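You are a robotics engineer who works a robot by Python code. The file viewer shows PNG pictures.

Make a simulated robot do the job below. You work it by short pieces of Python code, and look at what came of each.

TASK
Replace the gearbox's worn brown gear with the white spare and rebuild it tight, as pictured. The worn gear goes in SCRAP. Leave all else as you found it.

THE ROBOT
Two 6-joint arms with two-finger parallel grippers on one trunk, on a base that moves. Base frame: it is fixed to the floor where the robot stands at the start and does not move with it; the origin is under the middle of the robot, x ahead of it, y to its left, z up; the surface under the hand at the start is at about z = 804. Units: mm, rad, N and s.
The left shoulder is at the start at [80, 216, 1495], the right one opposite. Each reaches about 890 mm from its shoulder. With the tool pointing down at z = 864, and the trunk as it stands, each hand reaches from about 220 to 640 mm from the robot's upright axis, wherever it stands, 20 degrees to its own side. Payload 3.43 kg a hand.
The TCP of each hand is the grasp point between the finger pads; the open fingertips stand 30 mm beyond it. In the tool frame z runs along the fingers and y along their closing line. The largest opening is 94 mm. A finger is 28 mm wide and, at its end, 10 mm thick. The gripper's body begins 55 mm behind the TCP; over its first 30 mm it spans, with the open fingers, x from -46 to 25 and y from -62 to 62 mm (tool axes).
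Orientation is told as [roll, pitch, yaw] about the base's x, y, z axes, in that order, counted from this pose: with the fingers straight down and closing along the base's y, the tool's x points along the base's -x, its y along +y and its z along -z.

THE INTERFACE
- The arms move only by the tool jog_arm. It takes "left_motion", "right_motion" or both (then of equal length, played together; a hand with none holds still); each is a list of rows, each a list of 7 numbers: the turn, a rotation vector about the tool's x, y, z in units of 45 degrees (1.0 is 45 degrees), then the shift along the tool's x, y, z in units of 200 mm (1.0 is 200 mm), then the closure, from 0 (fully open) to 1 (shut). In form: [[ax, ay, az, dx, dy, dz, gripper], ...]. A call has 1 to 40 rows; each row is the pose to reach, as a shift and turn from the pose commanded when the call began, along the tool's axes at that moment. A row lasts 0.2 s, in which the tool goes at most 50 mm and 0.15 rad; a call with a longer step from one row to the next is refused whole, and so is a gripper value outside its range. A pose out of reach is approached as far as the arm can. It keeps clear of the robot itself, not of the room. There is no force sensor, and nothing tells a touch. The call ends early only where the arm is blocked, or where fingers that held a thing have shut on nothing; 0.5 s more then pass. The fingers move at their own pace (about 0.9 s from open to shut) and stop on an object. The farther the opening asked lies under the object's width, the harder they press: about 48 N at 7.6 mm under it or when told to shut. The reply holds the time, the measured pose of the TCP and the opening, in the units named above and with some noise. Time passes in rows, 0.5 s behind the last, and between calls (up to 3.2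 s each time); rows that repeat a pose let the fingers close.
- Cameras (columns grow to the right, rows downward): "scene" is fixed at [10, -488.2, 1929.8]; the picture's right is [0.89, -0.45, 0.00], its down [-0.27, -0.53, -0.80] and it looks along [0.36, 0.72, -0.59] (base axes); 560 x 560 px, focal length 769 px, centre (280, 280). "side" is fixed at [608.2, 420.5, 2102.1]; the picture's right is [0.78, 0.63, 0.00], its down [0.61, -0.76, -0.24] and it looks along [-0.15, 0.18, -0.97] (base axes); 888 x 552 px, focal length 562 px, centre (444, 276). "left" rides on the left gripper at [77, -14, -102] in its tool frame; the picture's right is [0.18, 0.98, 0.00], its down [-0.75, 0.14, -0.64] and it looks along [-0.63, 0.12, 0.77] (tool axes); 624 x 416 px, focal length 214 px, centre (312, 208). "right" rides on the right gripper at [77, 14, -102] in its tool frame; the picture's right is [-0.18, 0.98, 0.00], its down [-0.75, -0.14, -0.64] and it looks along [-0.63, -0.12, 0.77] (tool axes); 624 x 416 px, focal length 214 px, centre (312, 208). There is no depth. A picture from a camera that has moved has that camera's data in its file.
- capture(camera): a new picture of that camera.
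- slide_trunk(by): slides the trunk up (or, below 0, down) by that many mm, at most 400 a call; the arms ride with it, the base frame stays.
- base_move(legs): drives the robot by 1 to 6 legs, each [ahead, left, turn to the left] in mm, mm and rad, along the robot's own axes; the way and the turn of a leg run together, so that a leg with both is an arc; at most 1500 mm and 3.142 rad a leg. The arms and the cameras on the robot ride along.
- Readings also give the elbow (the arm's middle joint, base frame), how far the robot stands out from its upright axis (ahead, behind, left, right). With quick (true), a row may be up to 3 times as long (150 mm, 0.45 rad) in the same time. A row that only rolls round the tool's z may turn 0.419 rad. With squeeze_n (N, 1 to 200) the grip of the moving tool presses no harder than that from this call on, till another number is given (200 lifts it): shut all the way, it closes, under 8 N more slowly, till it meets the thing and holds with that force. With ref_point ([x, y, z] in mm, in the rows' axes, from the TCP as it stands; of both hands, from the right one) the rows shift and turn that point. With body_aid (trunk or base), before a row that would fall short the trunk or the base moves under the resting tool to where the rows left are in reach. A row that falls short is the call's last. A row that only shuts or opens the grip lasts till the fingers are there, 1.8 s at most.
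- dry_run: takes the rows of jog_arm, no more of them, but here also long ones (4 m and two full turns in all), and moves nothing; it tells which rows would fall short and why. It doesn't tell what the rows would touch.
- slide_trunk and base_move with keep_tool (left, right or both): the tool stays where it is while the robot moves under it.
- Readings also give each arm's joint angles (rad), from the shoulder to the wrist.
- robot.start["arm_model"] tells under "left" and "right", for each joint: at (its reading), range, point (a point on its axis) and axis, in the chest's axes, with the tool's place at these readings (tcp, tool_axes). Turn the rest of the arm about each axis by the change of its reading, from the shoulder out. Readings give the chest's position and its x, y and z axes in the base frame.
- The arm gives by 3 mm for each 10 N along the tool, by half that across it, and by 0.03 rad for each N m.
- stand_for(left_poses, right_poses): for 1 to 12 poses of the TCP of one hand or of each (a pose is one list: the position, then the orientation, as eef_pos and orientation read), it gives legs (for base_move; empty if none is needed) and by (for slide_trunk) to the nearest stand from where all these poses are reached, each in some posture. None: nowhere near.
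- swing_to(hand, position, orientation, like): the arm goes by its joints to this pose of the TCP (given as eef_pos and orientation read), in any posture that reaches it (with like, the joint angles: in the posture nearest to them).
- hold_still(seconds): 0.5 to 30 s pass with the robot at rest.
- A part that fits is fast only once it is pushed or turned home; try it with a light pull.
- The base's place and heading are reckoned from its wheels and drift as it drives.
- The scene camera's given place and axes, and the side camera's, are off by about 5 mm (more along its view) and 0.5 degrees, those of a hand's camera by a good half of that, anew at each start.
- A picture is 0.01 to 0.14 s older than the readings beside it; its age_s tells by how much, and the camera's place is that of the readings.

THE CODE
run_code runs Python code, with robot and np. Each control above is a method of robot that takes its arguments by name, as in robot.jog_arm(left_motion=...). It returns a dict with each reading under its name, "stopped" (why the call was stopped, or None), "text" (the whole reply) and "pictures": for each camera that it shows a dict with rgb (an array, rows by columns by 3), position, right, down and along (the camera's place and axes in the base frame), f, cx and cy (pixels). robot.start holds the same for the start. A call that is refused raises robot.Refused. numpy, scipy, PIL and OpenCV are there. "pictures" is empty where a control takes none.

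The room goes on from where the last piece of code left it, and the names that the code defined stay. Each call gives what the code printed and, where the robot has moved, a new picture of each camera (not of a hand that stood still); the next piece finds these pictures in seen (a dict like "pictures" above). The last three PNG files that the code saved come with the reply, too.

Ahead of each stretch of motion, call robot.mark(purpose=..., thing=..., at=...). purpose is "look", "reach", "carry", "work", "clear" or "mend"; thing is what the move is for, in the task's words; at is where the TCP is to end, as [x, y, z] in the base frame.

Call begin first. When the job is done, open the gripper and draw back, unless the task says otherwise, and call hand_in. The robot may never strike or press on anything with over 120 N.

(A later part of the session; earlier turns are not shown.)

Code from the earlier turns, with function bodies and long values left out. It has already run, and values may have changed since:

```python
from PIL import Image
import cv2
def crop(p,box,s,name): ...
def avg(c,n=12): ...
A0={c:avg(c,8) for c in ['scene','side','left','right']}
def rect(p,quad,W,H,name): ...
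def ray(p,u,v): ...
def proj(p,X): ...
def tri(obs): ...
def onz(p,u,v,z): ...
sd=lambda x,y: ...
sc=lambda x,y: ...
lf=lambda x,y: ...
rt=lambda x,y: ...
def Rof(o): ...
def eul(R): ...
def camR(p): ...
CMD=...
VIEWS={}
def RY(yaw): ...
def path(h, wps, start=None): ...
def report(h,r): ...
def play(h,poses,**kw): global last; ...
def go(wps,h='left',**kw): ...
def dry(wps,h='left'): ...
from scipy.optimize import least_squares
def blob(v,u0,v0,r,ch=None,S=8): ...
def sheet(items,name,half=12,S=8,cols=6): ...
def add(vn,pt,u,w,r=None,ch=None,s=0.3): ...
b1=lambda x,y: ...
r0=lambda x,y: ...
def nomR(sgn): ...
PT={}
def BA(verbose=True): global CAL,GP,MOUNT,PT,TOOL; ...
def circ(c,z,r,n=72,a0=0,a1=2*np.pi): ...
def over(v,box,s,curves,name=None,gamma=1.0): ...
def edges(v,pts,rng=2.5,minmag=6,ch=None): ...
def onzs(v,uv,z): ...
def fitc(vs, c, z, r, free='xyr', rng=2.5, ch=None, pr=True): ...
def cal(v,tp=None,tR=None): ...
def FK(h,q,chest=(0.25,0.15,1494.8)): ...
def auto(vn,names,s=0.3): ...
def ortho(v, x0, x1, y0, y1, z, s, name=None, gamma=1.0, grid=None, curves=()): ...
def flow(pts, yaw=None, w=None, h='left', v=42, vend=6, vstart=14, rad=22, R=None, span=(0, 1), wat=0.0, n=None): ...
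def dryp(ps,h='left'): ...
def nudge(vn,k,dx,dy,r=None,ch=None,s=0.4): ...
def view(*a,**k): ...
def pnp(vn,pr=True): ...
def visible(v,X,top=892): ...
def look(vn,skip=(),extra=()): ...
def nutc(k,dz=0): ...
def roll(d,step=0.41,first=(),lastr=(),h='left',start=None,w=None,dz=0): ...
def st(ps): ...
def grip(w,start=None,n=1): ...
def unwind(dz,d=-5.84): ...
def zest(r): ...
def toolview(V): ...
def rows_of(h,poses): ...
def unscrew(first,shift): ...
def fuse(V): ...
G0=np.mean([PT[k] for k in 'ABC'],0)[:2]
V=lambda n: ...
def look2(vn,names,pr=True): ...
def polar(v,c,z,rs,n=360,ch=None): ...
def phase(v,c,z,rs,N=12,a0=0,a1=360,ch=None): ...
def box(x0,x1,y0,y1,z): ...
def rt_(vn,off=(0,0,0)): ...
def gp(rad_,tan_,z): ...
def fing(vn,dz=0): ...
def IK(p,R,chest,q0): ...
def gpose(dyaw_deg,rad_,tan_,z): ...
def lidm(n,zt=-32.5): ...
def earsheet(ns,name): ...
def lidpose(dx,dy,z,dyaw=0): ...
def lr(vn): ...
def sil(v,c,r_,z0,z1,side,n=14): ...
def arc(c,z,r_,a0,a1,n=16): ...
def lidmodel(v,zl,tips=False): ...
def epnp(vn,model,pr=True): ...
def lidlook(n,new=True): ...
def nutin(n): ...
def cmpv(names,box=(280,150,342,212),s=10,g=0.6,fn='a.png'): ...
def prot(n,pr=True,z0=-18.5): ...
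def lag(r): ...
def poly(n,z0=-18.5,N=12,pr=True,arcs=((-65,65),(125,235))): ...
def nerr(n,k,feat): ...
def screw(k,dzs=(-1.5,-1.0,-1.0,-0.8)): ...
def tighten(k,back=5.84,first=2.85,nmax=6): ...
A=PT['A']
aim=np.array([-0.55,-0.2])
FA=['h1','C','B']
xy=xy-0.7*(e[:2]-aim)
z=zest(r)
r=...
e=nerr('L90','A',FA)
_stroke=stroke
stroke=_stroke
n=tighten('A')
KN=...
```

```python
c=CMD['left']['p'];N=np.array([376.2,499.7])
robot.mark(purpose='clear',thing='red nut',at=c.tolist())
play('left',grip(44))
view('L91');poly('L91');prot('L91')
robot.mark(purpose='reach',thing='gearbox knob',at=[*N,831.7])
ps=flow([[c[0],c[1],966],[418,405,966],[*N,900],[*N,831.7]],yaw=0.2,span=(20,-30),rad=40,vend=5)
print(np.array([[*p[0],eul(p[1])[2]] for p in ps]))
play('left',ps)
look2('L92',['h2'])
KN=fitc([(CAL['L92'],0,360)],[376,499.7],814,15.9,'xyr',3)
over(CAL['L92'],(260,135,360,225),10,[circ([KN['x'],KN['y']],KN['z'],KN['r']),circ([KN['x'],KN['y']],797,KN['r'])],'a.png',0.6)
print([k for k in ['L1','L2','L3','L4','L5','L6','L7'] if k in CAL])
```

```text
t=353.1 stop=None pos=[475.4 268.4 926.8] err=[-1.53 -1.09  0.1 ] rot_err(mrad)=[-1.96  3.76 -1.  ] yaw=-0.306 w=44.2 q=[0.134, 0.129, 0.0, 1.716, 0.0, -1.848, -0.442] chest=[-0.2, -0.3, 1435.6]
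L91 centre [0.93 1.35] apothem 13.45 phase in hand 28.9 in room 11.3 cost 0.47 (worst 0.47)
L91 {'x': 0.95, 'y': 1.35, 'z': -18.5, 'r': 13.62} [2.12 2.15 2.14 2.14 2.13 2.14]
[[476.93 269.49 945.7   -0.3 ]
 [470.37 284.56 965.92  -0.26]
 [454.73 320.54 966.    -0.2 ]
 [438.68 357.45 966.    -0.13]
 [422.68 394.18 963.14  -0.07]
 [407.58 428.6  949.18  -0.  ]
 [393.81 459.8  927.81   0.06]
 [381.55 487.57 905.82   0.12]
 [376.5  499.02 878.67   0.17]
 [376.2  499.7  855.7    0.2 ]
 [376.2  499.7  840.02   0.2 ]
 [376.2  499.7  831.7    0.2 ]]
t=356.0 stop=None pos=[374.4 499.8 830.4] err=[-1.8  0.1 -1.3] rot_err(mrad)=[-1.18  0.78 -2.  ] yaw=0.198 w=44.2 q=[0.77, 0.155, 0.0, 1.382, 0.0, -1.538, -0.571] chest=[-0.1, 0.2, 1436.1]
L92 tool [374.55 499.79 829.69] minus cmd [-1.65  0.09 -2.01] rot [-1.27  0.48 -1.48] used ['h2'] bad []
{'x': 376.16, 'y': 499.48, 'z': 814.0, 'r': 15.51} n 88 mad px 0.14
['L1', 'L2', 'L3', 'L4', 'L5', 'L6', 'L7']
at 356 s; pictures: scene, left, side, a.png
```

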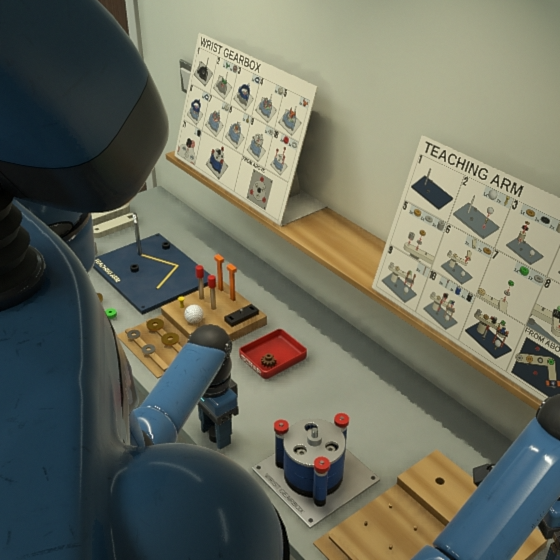

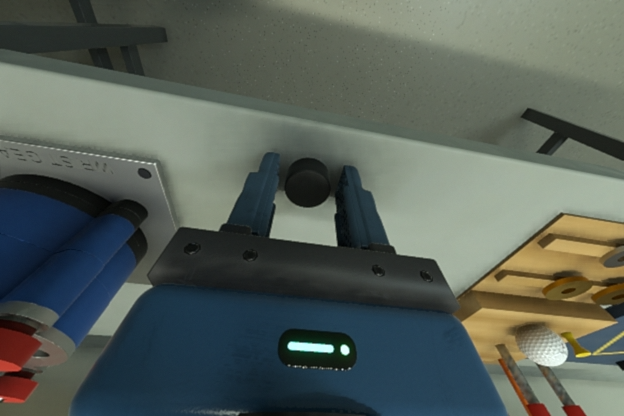

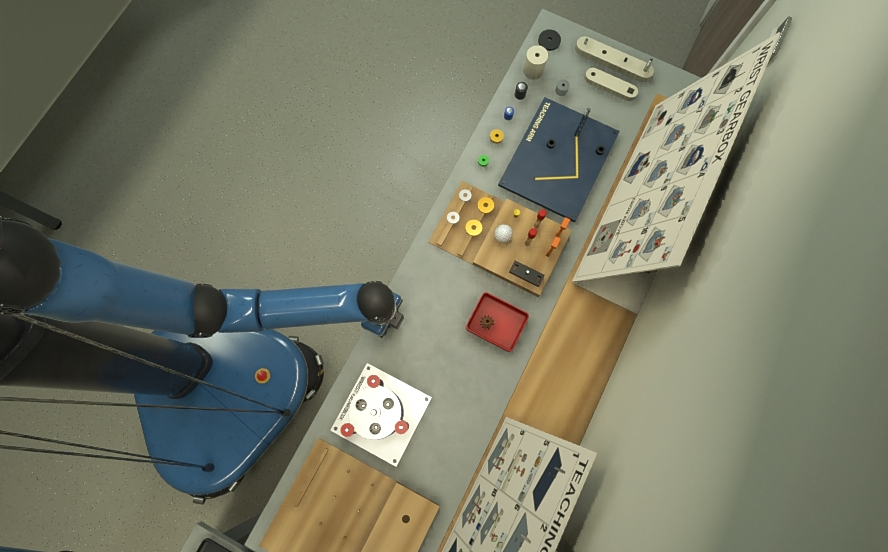

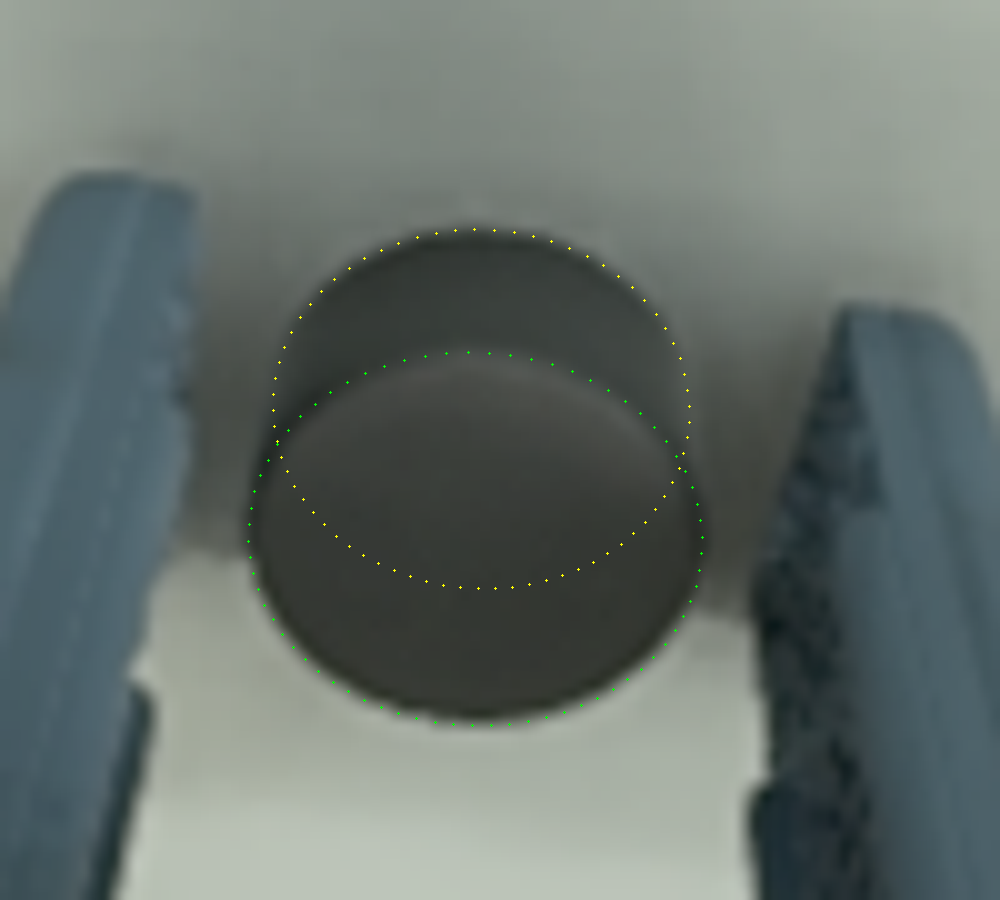

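```python
c=CMD['left'];p=c['p']+[1.2,-0.3,0.6]
play('left',[(p,c['R'],44),(p,c['R'],0)])
look2('L93',['h2'])
def knobin(n,z):
    tp,tR=TOOL[n];f=fitc([(CAL[n],-70,90),(CAL[n],130,250)],tp,z,15.5,'xyr',4,pr=False);o=tR.T@(np.array([f['x'],f['y'],z])-tp);print(n,'tool',tp,'knob',np.array([f['x'],f['y'],z,f['r']]),'in tool',o);return o
KO=knobin('L93',814)
o6=knobin('L6',814);knobin('L7',814)
for n in ['L3','L4','L5']: knobin(n,TOOL[n][0][2]-o6[2])
for z in [923,924,925,926]: knobin('L2',z)
print(G0)
for n in ['L91','L90','TC2']:
    if n not in CAL: 
        auto(n,['h1','h2','B','A']);pnp(n)
    fitc([(CAL[n],0,360)],G0,919.7,5.0,'xyr',1.5)
cmpv(['L3','L93'],box=(275,145,345,215),s=9)
```

```text
t=356.9 stop=None pos=[375.7 499.9 831. ] err=[-1.7  0.5 -1.3] rot_err(mrad)=[-1.18  0.78 -2.  ] yaw=0.198 w=30.9 q=[0.764, 0.159, 0.0, 1.379, 0.0, -1.538, -0.564] chest=[-0.1, 0.1, 1436.1]
L93 tool [376.04 499.77 830.76] minus cmd [-1.36  0.37 -1.54] rot [-0.54  2.32 -0.99] used ['h2'] bad []
L93 tool [376.04 499.77 830.76] knob [376.4  499.95 814.    15.41] in tool [-0.43  0.11 16.76]
L6 tool [378.52 500.25 830.18] knob [375.99 499.73 814.    15.41] in tool [ 2.59  0.01 16.18]
L7 tool [378.48 500.91 829.83] knob [375.93 500.23 814.    15.45] in tool [ 2.62 -0.16 15.84]
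L3 tool [499.41 332.07 941.55] knob [496.92 331.57 925.38  15.36] in tool [ 2.58  0.05 16.17]
L4 tool [498.3  332.3  952.15] knob [495.82 331.81 935.97  15.35] in tool [ 2.55  0.03 16.17]
L5 tool [498.78 332.69 974.35] knob [496.33 332.26 958.18  15.29] in tool [ 2.52  0.09 16.17]
L2 tool [499.25 332.44 941.08] knob [498.68 331.03 923.    15.69] in tool [ 0.86 -1.24 18.08]
L2 tool [499.25 332.44 941.08] knob [498.05 330.82 924.    15.56] in tool [ 1.52 -1.31 17.08]
L2 tool [499.25 332.44 941.08] knob [497.42 330.6  925.    15.43] in tool [ 2.18 -1.4  16.08]
L2 tool [499.25 332.44 941.08] knob [496.79 330.39 926.    15.3 ] in tool [ 2.84 -1.49 15.08]
[497.   330.51]
L91 tool [475.27 268.71 926.74] minus cmd [-1.65 -0.77  0.04] rot [-1.23  3.61 -1.72] used ['h1', 'h2', 'B', 'A'] bad []
{'x': 497.65, 'y': 331.38, 'z': 919.7, 'r': 4.89} n 76 mad px 0.24
{'x': 497.29, 'y': 330.99, 'z': 919.7, 'r': 4.49} n 90 mad px 0.11
TC2 tool [559.3  342.84 926.24] minus cmd [-0.52 -0.5  -0.46] rot [-2.23  3.15  4.78] used ['A'] bad []
{'x': 498.18, 'y': 330.57, 'z': 919.7, 'r': 5.01} n 68 mad px 0.18
at 357 s; pictures: scene, left, side, a.png
```

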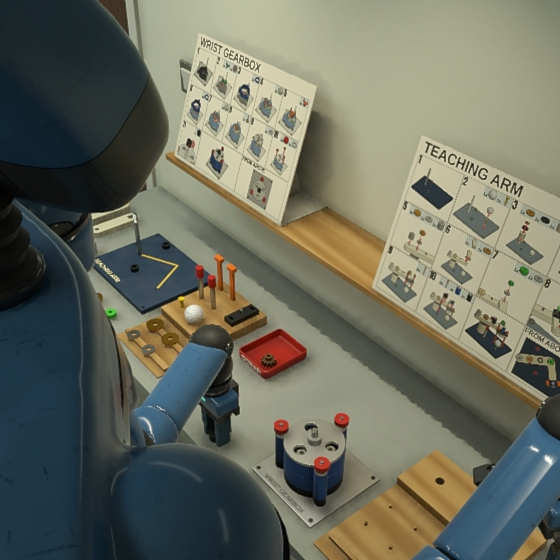

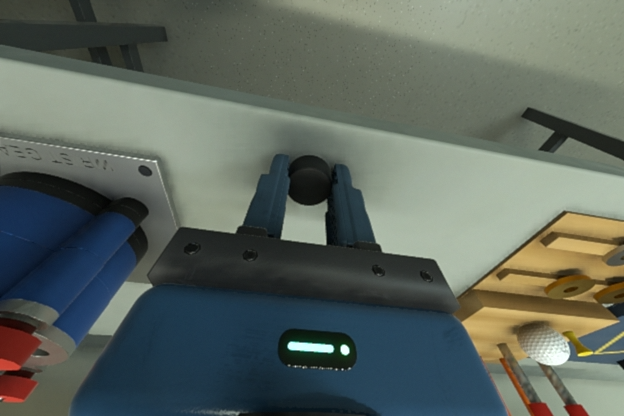

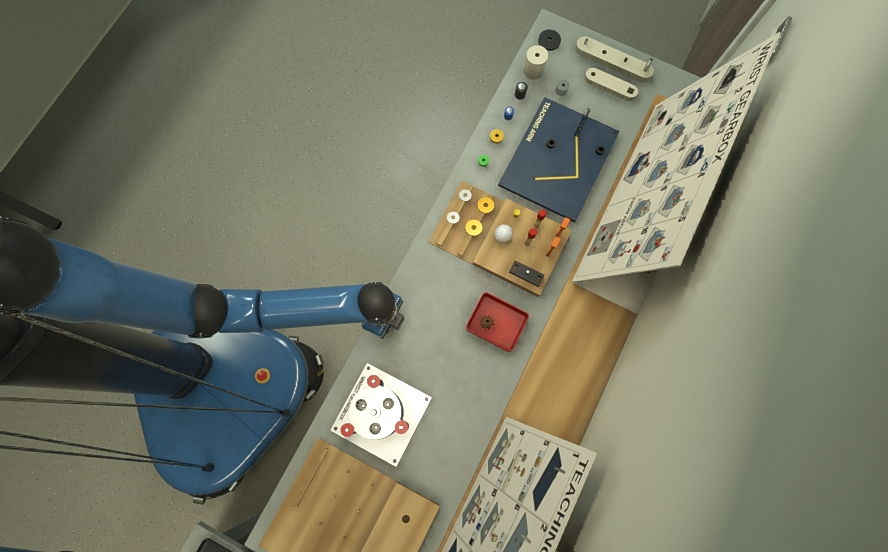

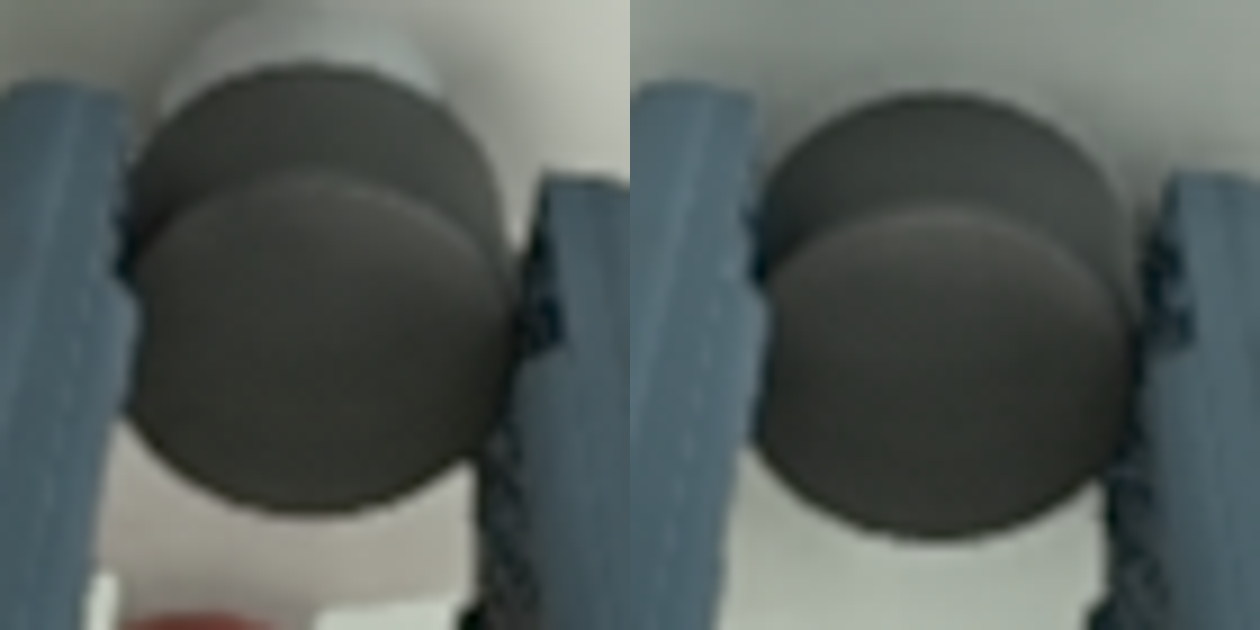

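```python
GS=np.array([497.2,330.65,919.7]);c=CMD['left'];t=GS-c['R']@KO;p=c['p']
robot.mark(purpose='carry',thing='gearbox knob',at=[t[0],t[1],942])
ps=flow([[p[0],p[1],925],[415,445,971],[t[0],t[1],971],[t[0],t[1],957]],rad=40,vend=4)
print(np.array([q[0] for q in ps]))
play('left',ps)
FK_=['h1','h2','A','B','hole']
def kerr(n):
    look2(n,FK_);tp,tR=TOOL[n];o=knobin(n,tp[2]-KO[2]);e=tp+tR@(KO+[0,0,17])-GS;print('  knob bottom minus shaft top',e);return e
e=kerr('L94')
over(CAL['L94'],(250,110,380,240),8,[circ(GS,905.6,13),circ(GS,891.5,13),circ(GS,905.6,6)],'a.png',0.8);
```

```text
[[377.4  499.4  851.22]
 [377.4  499.4  881.1 ]
 [381.15 493.97 919.21]
 [396.44 471.85 948.29]
 [416.86 442.58 966.21]
 [439.83 410.23 971.  ]
 [461.06 380.5  971.  ]
 [478.05 356.71 971.  ]
 [490.79 338.86 971.  ]
 [496.8  330.45 964.32]
 [496.8  330.45 957.  ]]
t=359.5 stop=None pos=[495.1 331.6 956. ] err=[-1.7   1.15 -1.  ] rot_err(mrad)=[-1.18  0.78 -2.  ] yaw=0.198 w=30.9 q=[0.271, 0.229, 0.0, 1.679, 0.0, -1.908, -0.07] chest=[-0.2, 0.2, 1436.1]
L94 tool [495.08 330.39 956.28] minus cmd [-1.71 -0.07 -0.72] rot [-0.84  0.75 -1.28] used ['h1', 'h2', 'A', 'B', 'hole'] bad []
L94 tool [495.08 330.39 956.28] knob [495.53 330.55 939.52  15.39] in tool [-0.49  0.08 16.76]
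  knob bottom minus shaft top [-1.74 -0.1   2.81]
at 360 s; pictures: scene, left, side, a.png
```

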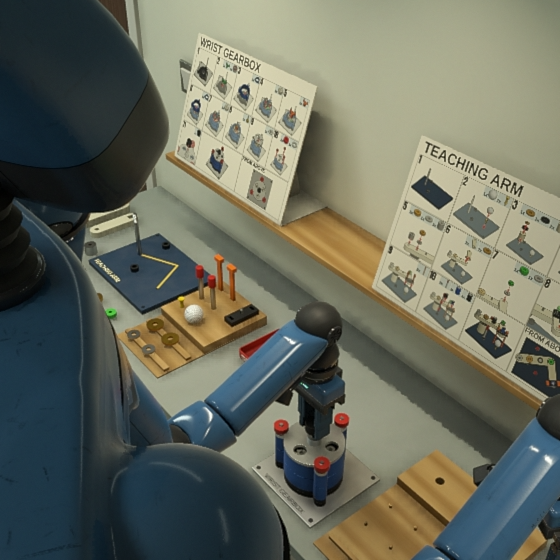

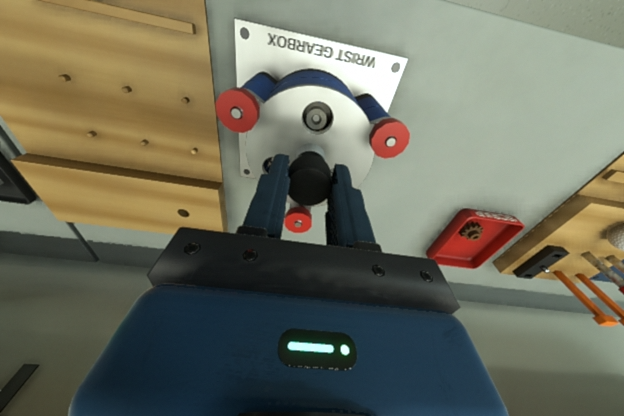

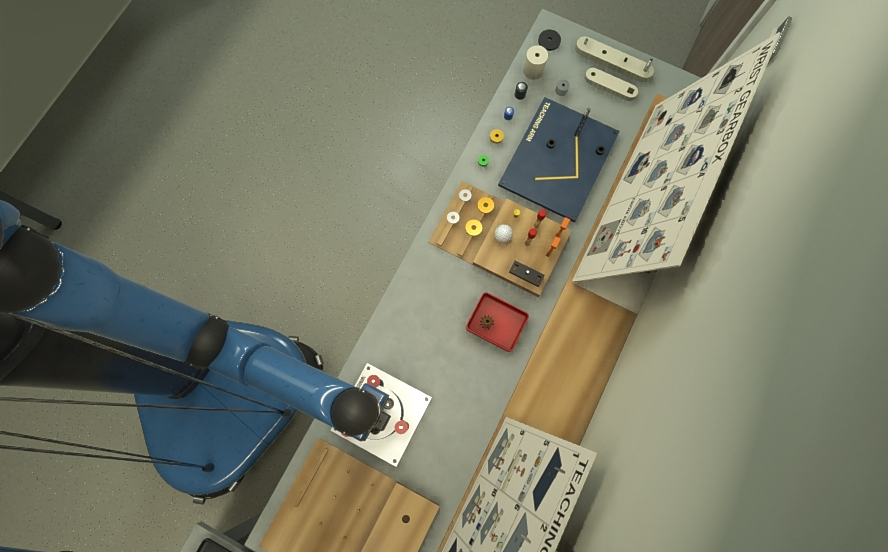

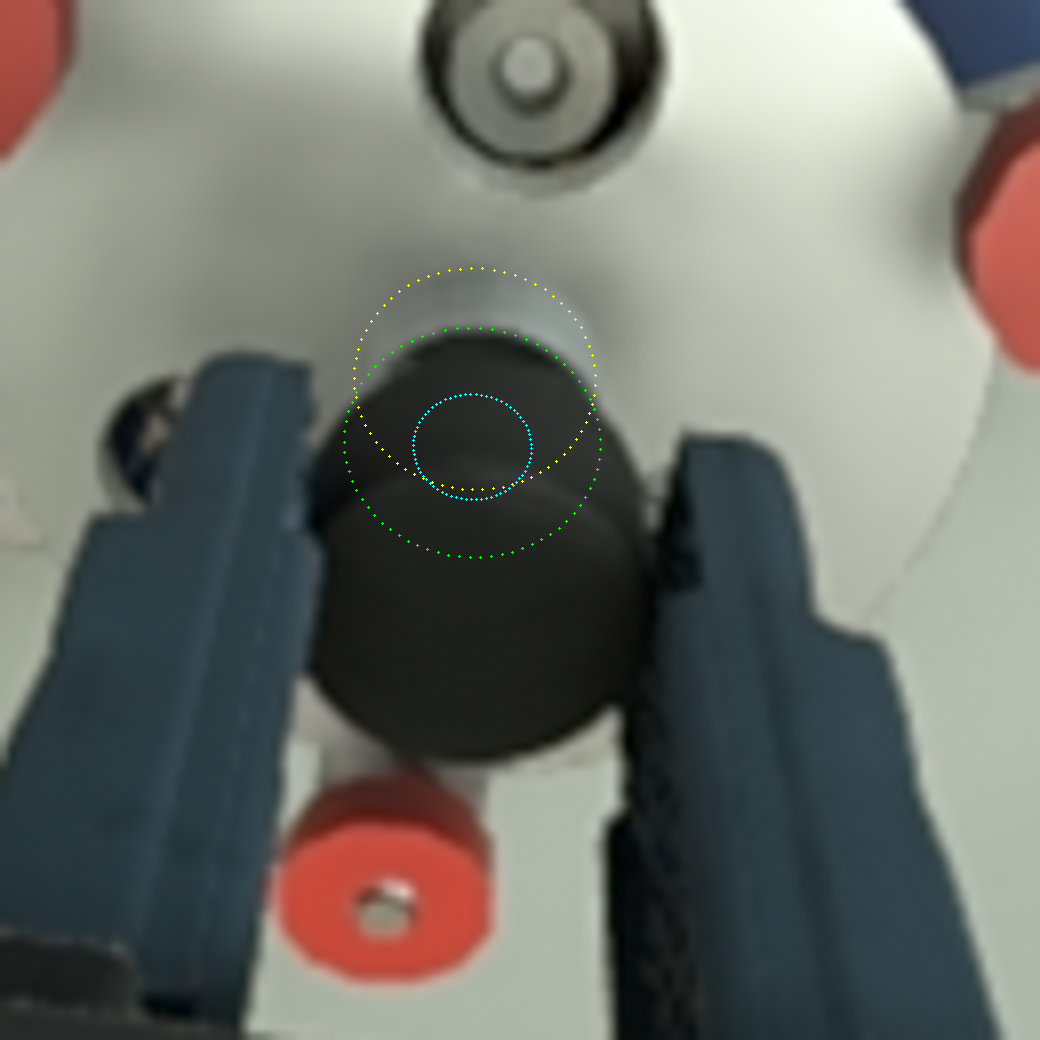

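```python
xy=CMD['left']['p'][:2]-0.8*e[:2]
r=go([dict(p=[*xy,954.8],n=1)])
e=kerr('L95')
assert np.linalg.norm(e[:2])<1.2
xy=xy-0.6*e[:2]
r=go([dict(p=[*xy,954],n=1),dict(p=[*xy,949.5],v=2.3)])
z=zest(r);print('z',z,z-949.5)
e=kerr('L96');cmpv(['L3','L96'],box=(275,145,345,215),s=9)
```

```text
t=360.1 stop=None pos=[496.8 329.9 953.6] err=[-1.39 -0.63 -1.2 ] rot_err(mrad)=[-1.18  0.78 -2.  ] yaw=0.198 w=30.9 q=[0.269, 0.232, 0.0, 1.669, 0.0, -1.901, -0.07] chest=[-0.0, 0.2, 1436.1]
L95 tool [496.46 330.77 954.45] minus cmd [-1.73  0.24 -0.35] rot [-0.41  1.01 -0.68] used ['h1', 'h2', 'A', 'B', 'hole'] bad []
L95 tool [496.46 330.77 954.45] knob [496.92 330.95 937.69  15.4 ] in tool [-0.5   0.08 16.76]
  knob bottom minus shaft top [-0.37  0.3   0.99]
t=361.0 stop=None pos=[496.5 329.3 949.8] err=[-1.91 -1.05  0.3 ] rot_err(mrad)=[-1.18  0.78 -2.  ] yaw=0.198 w=30.9 q=[0.267, 0.23, 0.0, 1.656, -0.002, -1.887, -0.068] chest=[-0.1, 0.1, 1436.1]
z 950.1192693190105 0.6192693190105274
L96 tool [497.   330.28 950.34] minus cmd [-1.41 -0.07  0.84] rot [-0.01  0.94 -1.3 ] used ['h1', 'h2', 'A', 'B', 'hole'] bad []
L96 tool [497.   330.28 950.34] knob [497.44 330.45 933.58  15.41] in tool [-0.48  0.07 16.76]
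  knob bottom minus shaft top [ 0.17 -0.18 -3.12]
at 361 s; pictures: scene, left, side, a.png
```

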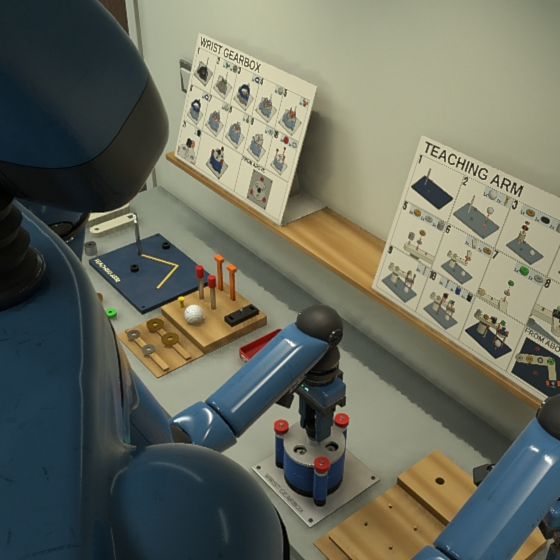

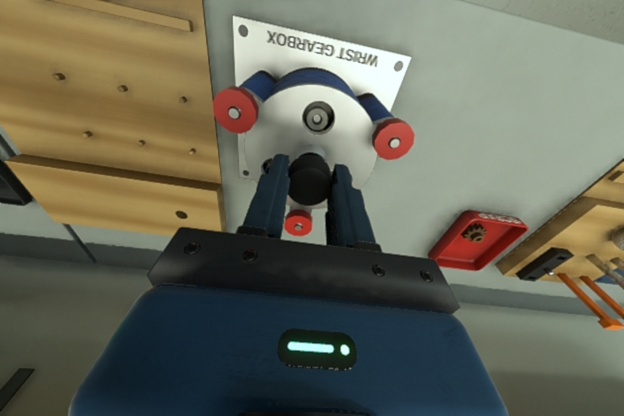

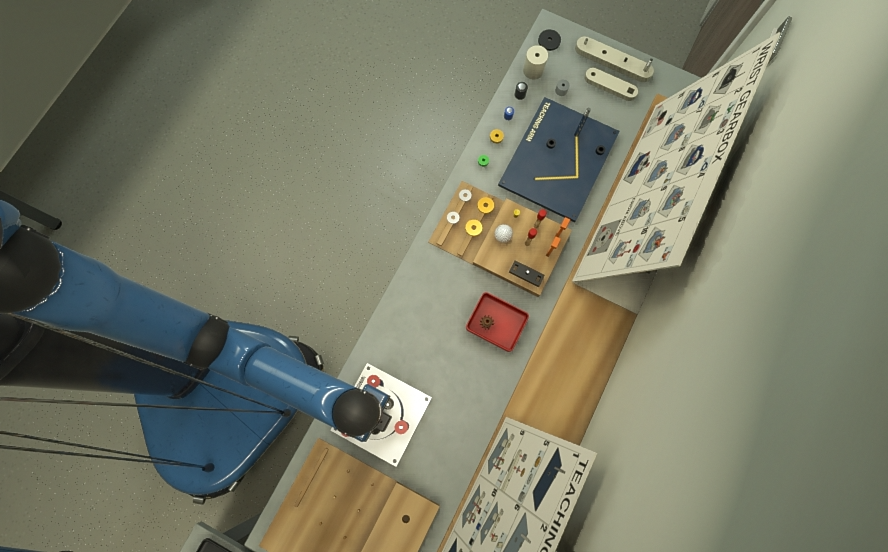

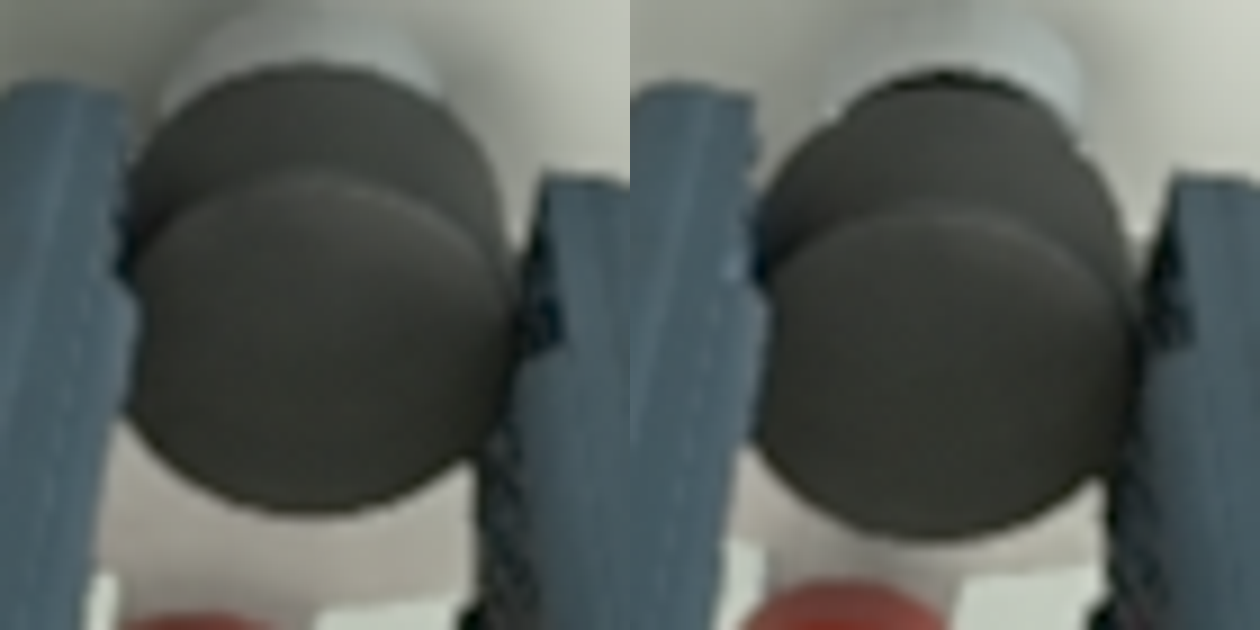

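```python
xy=CMD['left']['p'][:2]+[-0.5,0]
robot.mark(purpose='work',thing='gearbox knob',at=[*xy,942])
r=go([dict(p=[*xy,942],v=2.5),dict(p=[*xy,936],v=2)]);print('z',zest(r))
e=kerr('L97');cmpv(['L3','L97'],box=(275,145,345,215),s=9)
```

```text
t=362.6 stop=None pos=[496.  330.8 941. ] err=[-1.91  0.45  5.  ] rot_err(mrad)=[ 3.73 -3.33 -0.99] yaw=0.199 w=30.9 q=[0.269, 0.227, 0.0, 1.632, -0.002, -1.855, -0.07] chest=[0.1, -0.2, 1436.8]
z 941.3416522621933
L97 tool [496.65 330.56 941.85] minus cmd [-1.26  0.21  5.85] rot [ 2.44 -2.93 -0.47] used ['h1', 'h2', 'A', 'B', 'hole'] bad []
L97 tool [496.65 330.56 941.85] knob [497.13 330.81 925.09  15.43] in tool [-0.46  0.11 16.76]
  knob bottom minus shaft top [ -0.04   0.19 -11.61]
at 363 s; pictures: scene, left, side, a.png
```

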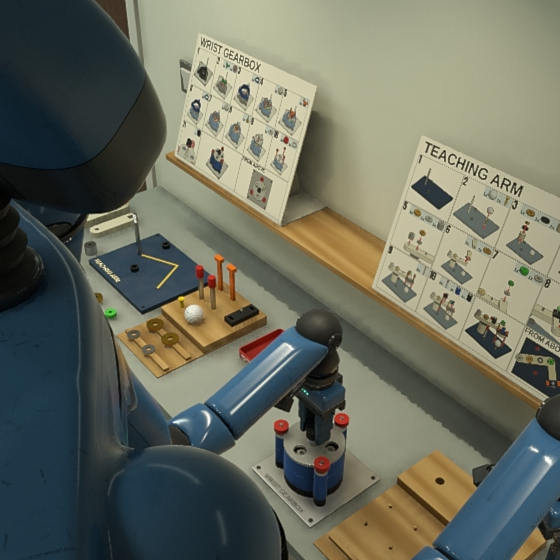

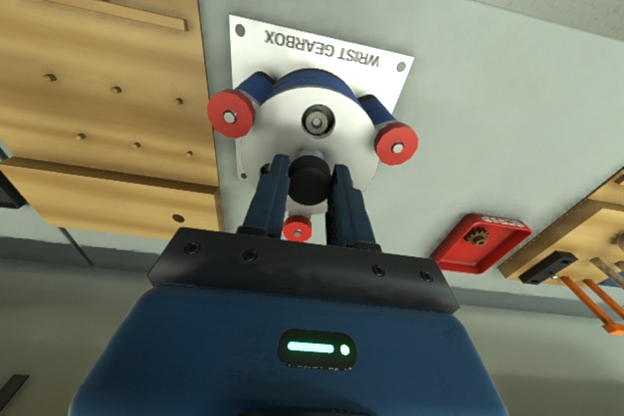

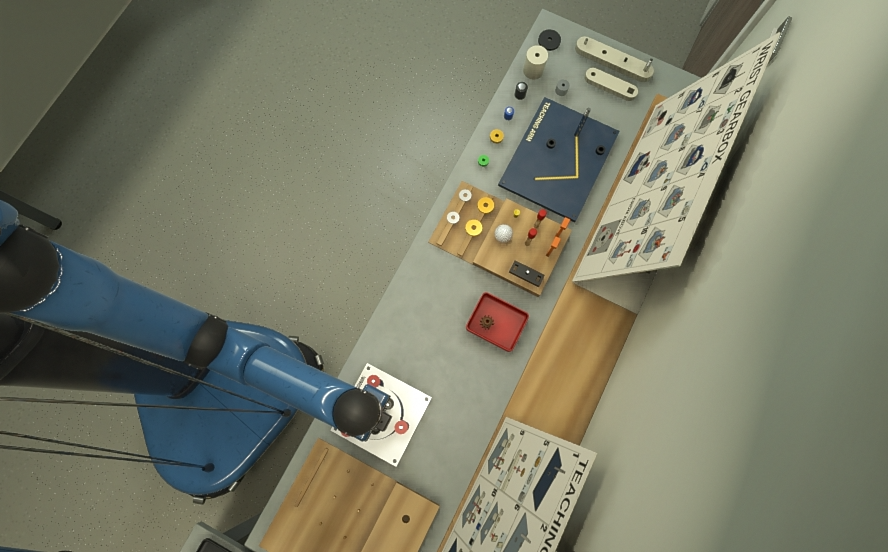

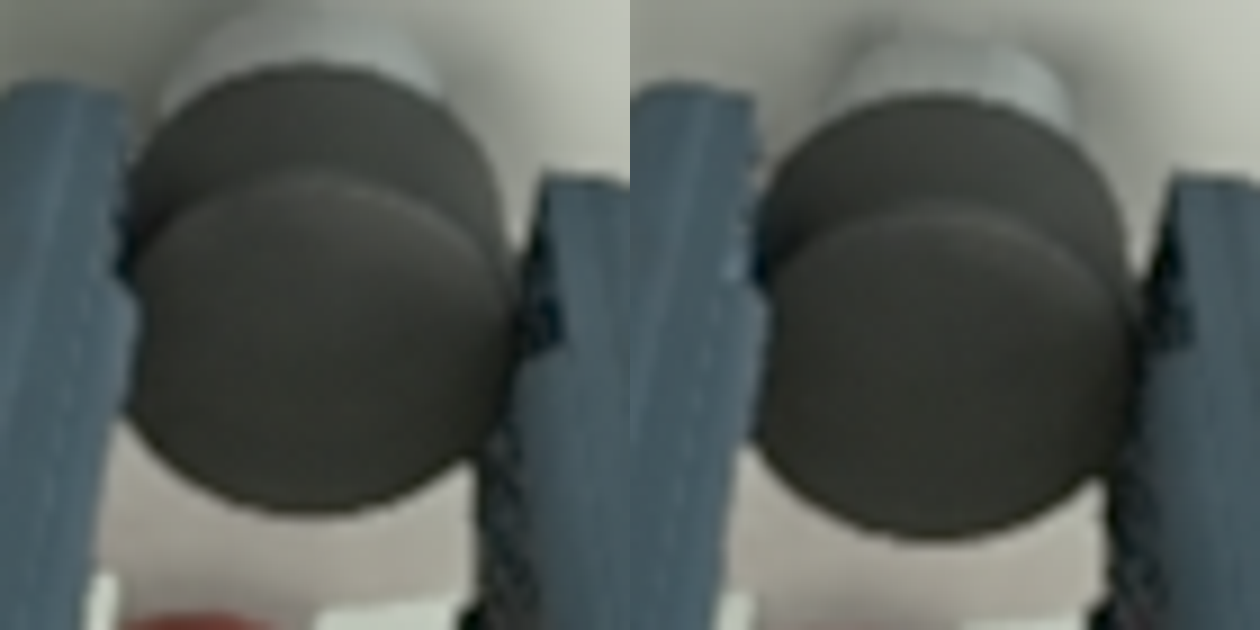

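```python
r=go([dict(p=[*xy,942],n=2),dict(p=[*xy,944.6],n=2)]);print('z',zest(r))
e=kerr('L98')
```

```text
t=363.6 stop=None pos=[497.1 330.6 942.3] err=[-0.81  0.25 -2.3 ] rot_err(mrad)=[ 1.76  1.38 -1.  ] yaw=0.199 w=30.9 q=[0.269, 0.225, 0.0, 1.642, -0.002, -1.866, -0.07] chest=[0.4, 0.4, 1435.8]
z 942.5351393756164
L98 tool [496.52 330.68 942.17] minus cmd [-1.39  0.33 -2.43] rot [ 0.87  1.11 -0.69] used ['h1', 'h2', 'A', 'B', 'hole'] bad []
L98 tool [496.52 330.68 942.17] knob [496.9  330.88 925.41  15.41] in tool [-0.43  0.09 16.76]
  knob bottom minus shaft top [ -0.32   0.26 -11.29]
at 364 s; pictures: scene, side
```

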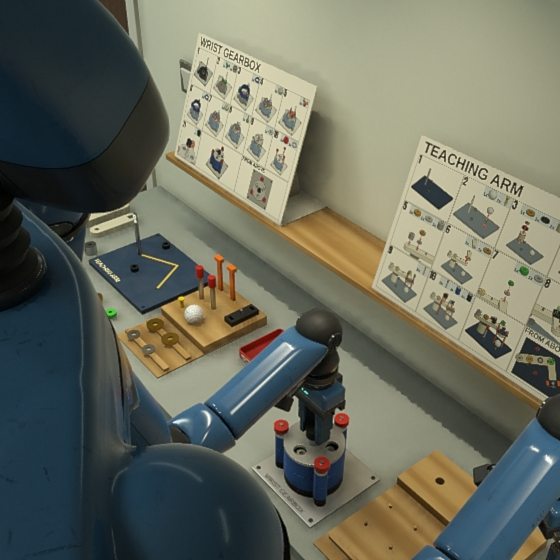

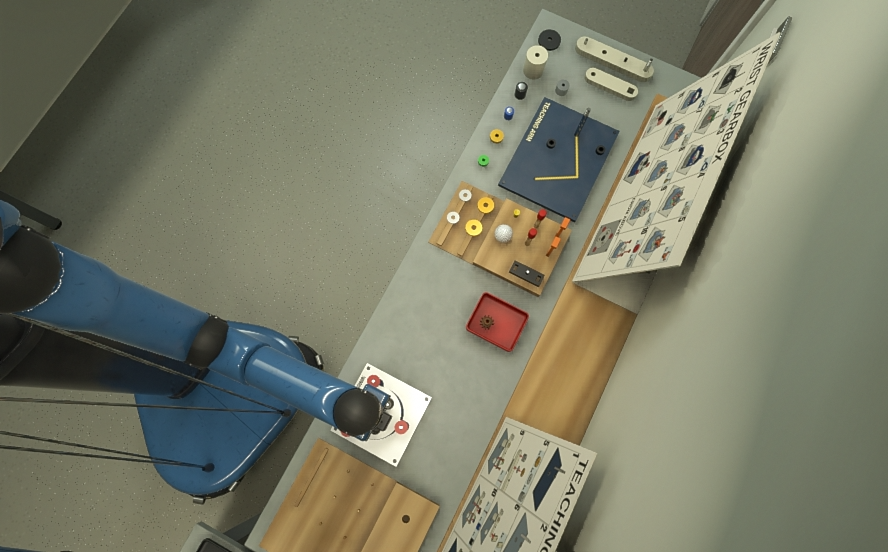

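```python
end=[470,490,1000]
robot.mark(purpose='clear',thing='gearbox knob',at=end)
R=CMD['left']['R'];p=np.array([*xy,941.0])
play('left',[(p,R,0),(p,R,60)])
look2('L99',FK_);knobin('L99',925.3);knobin('L2',925.3)
ps=flow([[p[0],p[1],982],end],w=94,wat=45,rad=18,vend=8)
dryp(ps);print(np.array([q[0] for q in ps]))
play('left',ps)
view('L100');view('S100','scene');view('D100','side')
cmpv(['L2','L99'],box=(190,0,440,260),s=2.8,g=0.9)
def g(a): return a['rgb'] if 'rgb' in a else a
im0,im1=g(A0['scene']),VIEWS['S100']['rgb']
Image.fromarray(np.hstack([np.array(Image.fromarray(i).crop((240,395,390,535)).resize((750,700),Image.BICUBIC)) for i in (im0,im1)])).save('b.png')
d0,d1=g(A0['side']),VIEWS['D100']['rgb']
Image.fromarray(np.hstack([np.array(Image.fromarray(i).crop((240,0,720,552)).resize((720,828),Image.BICUBIC)) for i in (d0,d1)])).save('c.png')
```

```text
t=364.5 stop=None pos=[496.3 330.9 941. ] err=[-1.61  0.55  0.  ] rot_err(mrad)=[-0.2   0.98 -1.  ] yaw=0.199 w=60.1 q=[0.271, 0.225, 0.0, 1.634, 0.0, -1.859, -0.07] chest=[0.2, 0.4, 1436.0]
L99 tool [496.53 331.3  940.51] minus cmd [-1.38  0.95 -0.49] rot [-0.59  0.74 -0.27] used ['h1', 'h2', 'A', 'B', 'hole'] bad []
L99 tool [496.53 331.3  940.51] knob [496.25 330.97 925.3   15.39] in tool [ 0.33 -0.25 15.21]
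L2 tool [499.25 332.44 941.08] knob [497.22 330.54 925.3   15.4 ] in tool [ 2.39 -1.43 15.78]
8 every row is in reach
[[ 497.91  330.35  958.55]
 [ 496.18  340.22  981.97]
 [ 490.02  375.46  987.09]
 [ 483.83  410.92  991.08]
 [ 478.7   440.25  994.39]
 [ 474.68  463.21  996.98]
 [ 471.78  479.79  998.85]
 [ 470.    490.   1000.  ]]
t=366.5 stop=None pos=[467.6 490.1 999.9] err=[-2.4  0.1 -0.1] rot_err(mrad)=[-0.2   0.98 -1.  ] yaw=0.199 w=93.7 q=[0.616, 0.379, 0.0, 1.602, 0.0, -1.981, -0.417] chest=[0.3, 0.6, 1435.9]
at 367 s; pictures: scene, left, side, a.png, b.png, c.png
```

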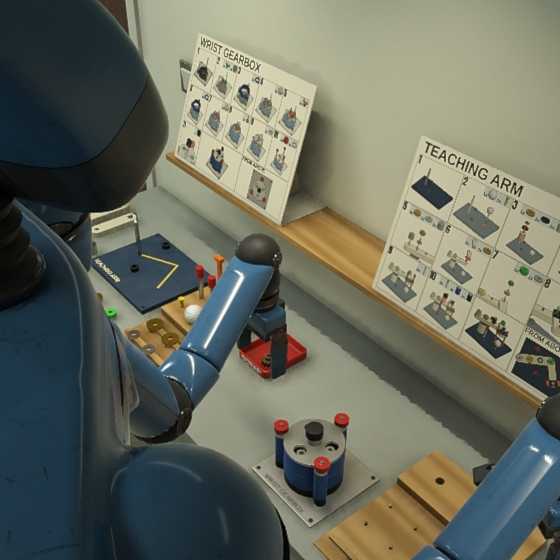

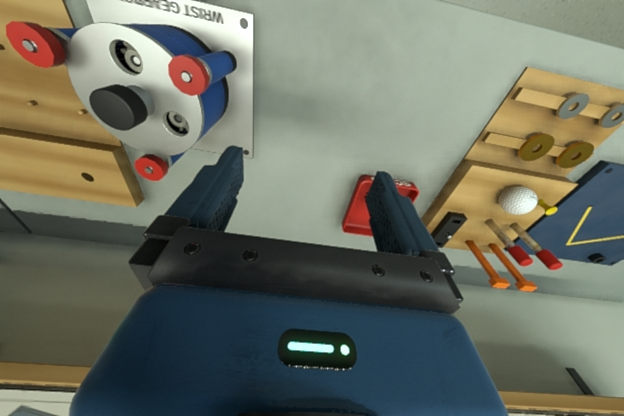

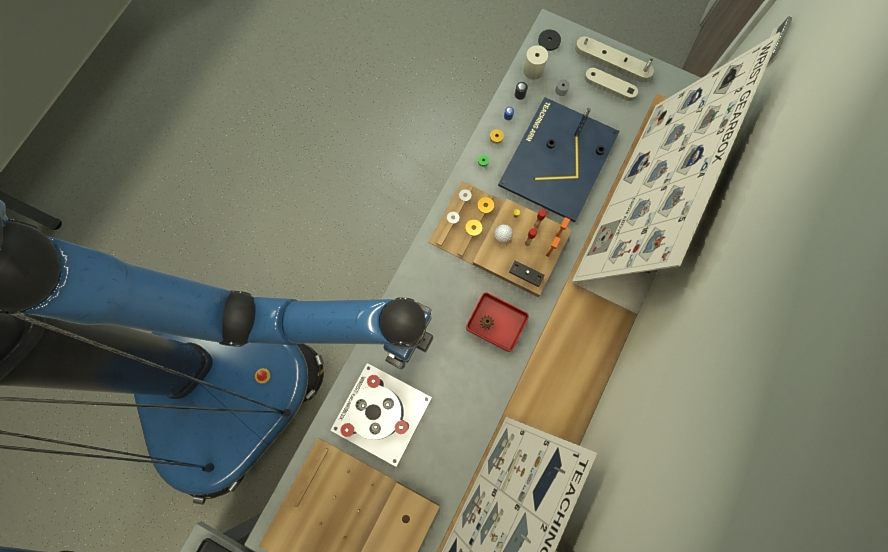

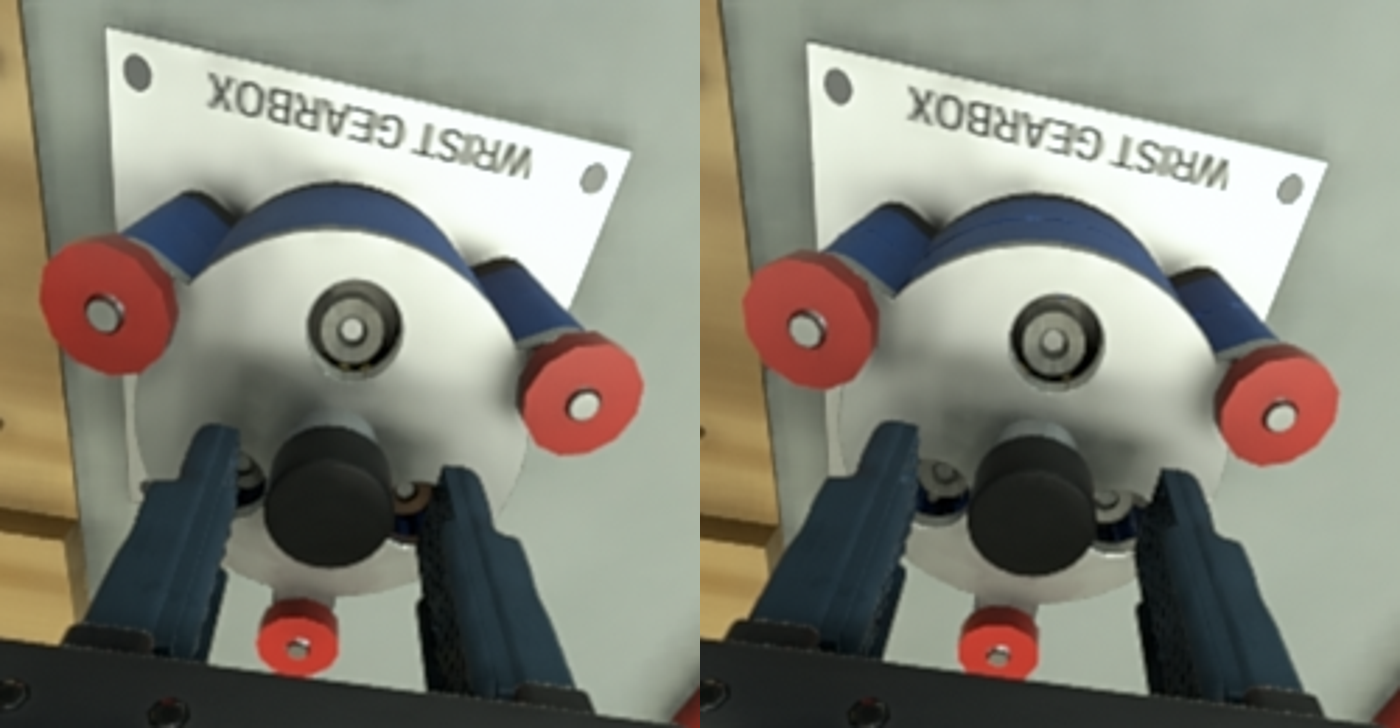

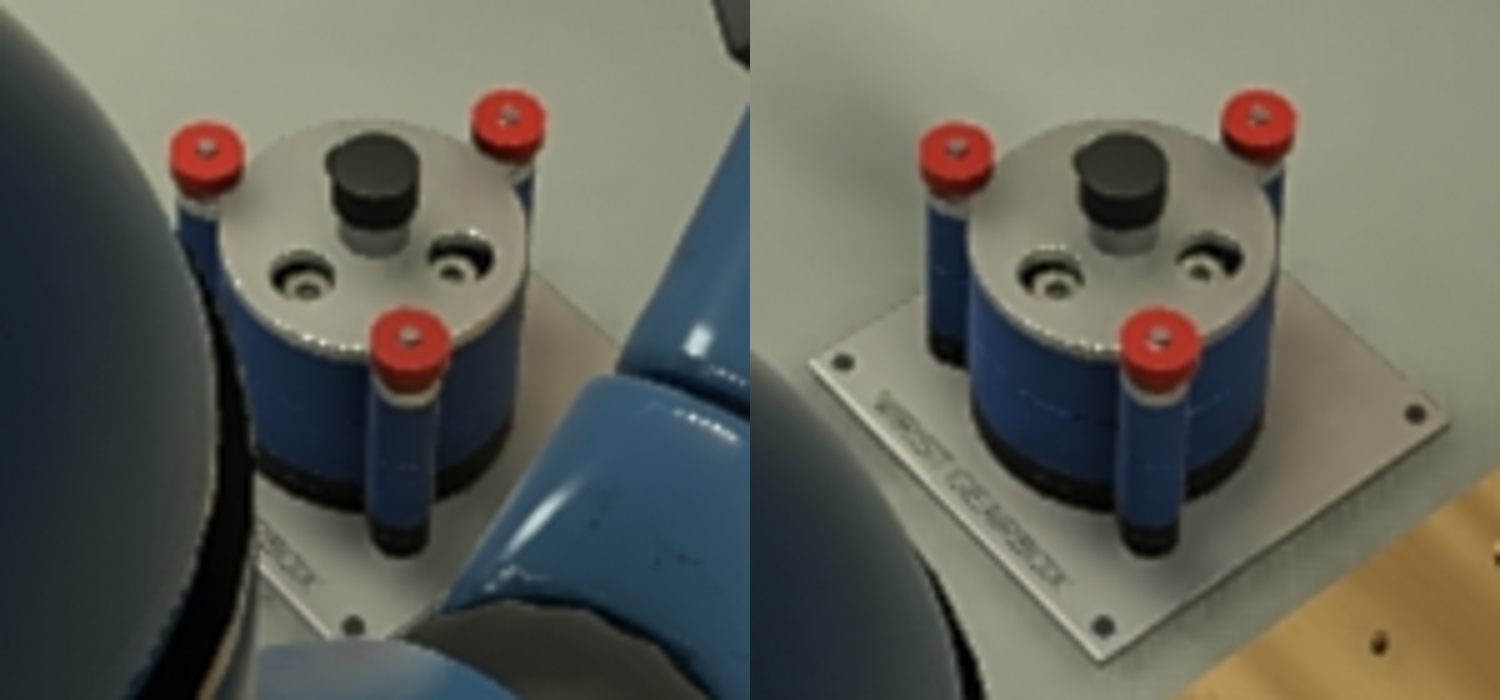

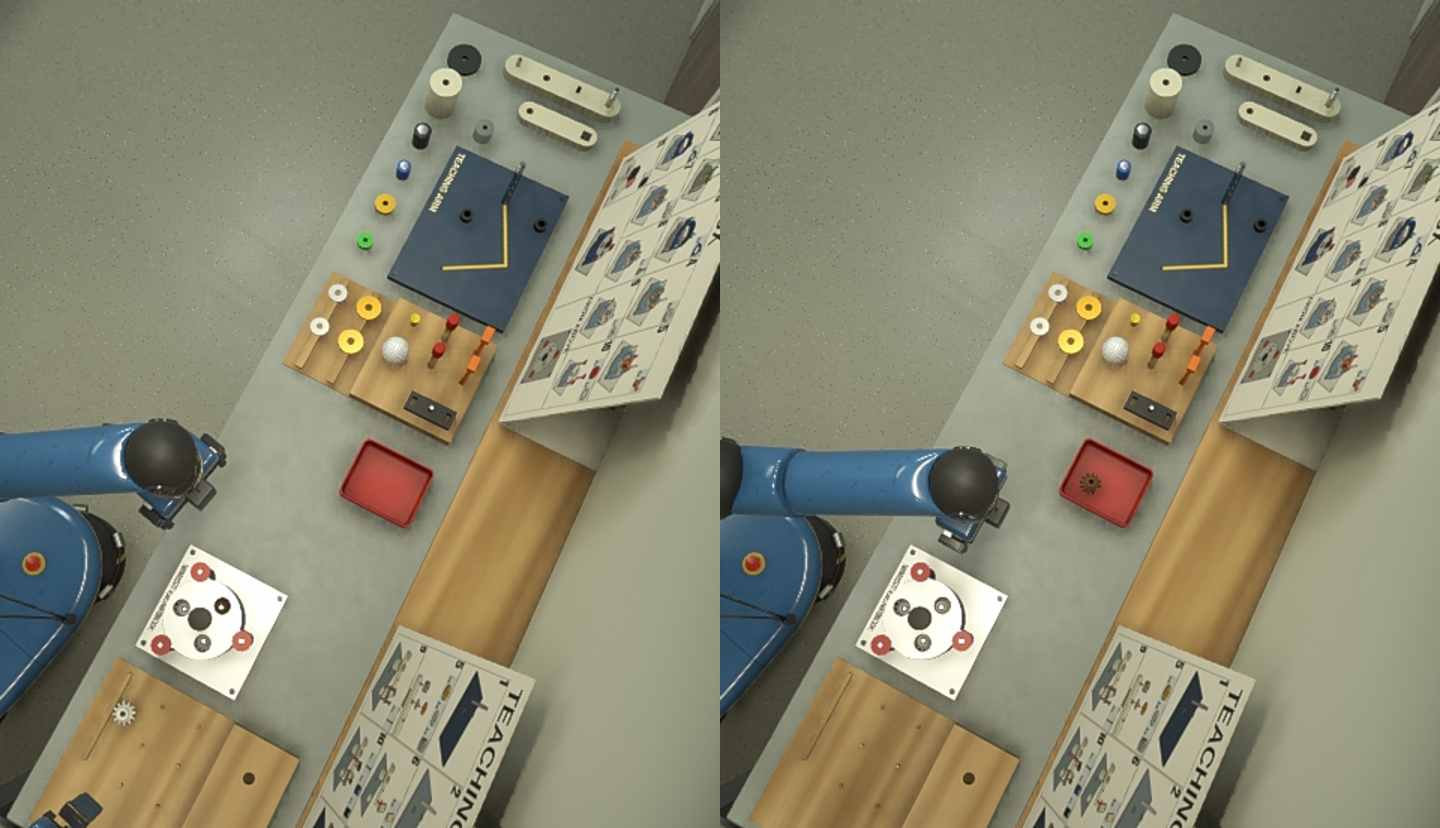

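```python
def worldphase(n,k,z=907.3,N=12):
    v=CAL[n];f=fitc([(v,0,360)],PT[k],z,13.6,'xyr',2,pr=False)
    E=onzs(v,edges(v,circ([f['x'],f['y']],z,f['r'],240),1.3),z)[:,:2]
    def res(x):
        d=E-x[:2];th=np.arctan2(d[:,1],d[:,0]);u=(th-x[3]+np.pi/N)%(2*np.pi/N)-np.pi/N
        return np.linalg.norm(d,axis=1)*np.cos(u)-x[2]-x[4]*np.cos(2*th)-x[5]*np.sin(2*th)
    s=min([least_squares(res,[f['x'],f['y'],f['r'],p,0,0],loss='cauchy',f_scale=0.15) for p in np.arange(0,.52,.06)],key=lambda s:s.cost)
    print(n,k,'centre off',s.x[:2]-PT[k][:2],'phase %.1f'%(np.rad2deg(s.x[3])%30))
print('when let go: B 1.9, C 19.8, A 11.3')
for k in 'BCA':
    for n in ['L2','L99']: worldphase(n,k)
S=cal(VIEWS['S100']) if False else VIEWS['S100']
a=cv2.cvtColor(im0,cv2.COLOR_RGB2GRAY).astype(np.float32);b=cv2.cvtColor(im1,cv2.COLOR_RGB2GRAY).astype(np.float32)
for nm,(u,w),h in [('knob',(315,431),12),('B',(281,427),9),('C',(342,420),9),('A',(322,465),10),('plate screw',(311,520),5),('lid hole',(332,447),9)]:
    W=np.array([[1,0,u-h],[0,1,w-h]],np.float32)
    cc,W=cv2.findTransformECC(a[w-h:w+h,u-h:u+h],b,W,cv2.MOTION_TRANSLATION,(3,100,1e-6),None,1)
    print(nm,'shift px',W[:,2]-[u-h,w-h],'cc %.3f'%cc)
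```

```text
when let go: B 1.9, C 19.8, A 11.3
L2 B centre off [0.12 0.23] phase 26.9
L99 B centre off [0.08 0.06] phase 1.7
L2 C centre off [0.8  0.33] phase 25.3
L99 C centre off [0.37 0.19] phase 17.8
L2 A centre off [ 0.28 -0.15] phase 26.4
L99 A centre off [ 0.13 -0.09] phase 11.5
knob shift px [-0.47 -0.04] cc 0.990
B shift px [-0.17  0.09] cc 0.976
C shift px [-0.04  0.1 ] cc 0.992
A shift px [-0.07 -0.06] cc 0.981
plate screw shift px [ 0.01 -0.12] cc 0.788
lid hole shift px [-0.27 -0.16] cc 0.964
at 367 s; pictures: none, as the robot has not moved
```

Request:
hand_in()

```text
Handed in.
```

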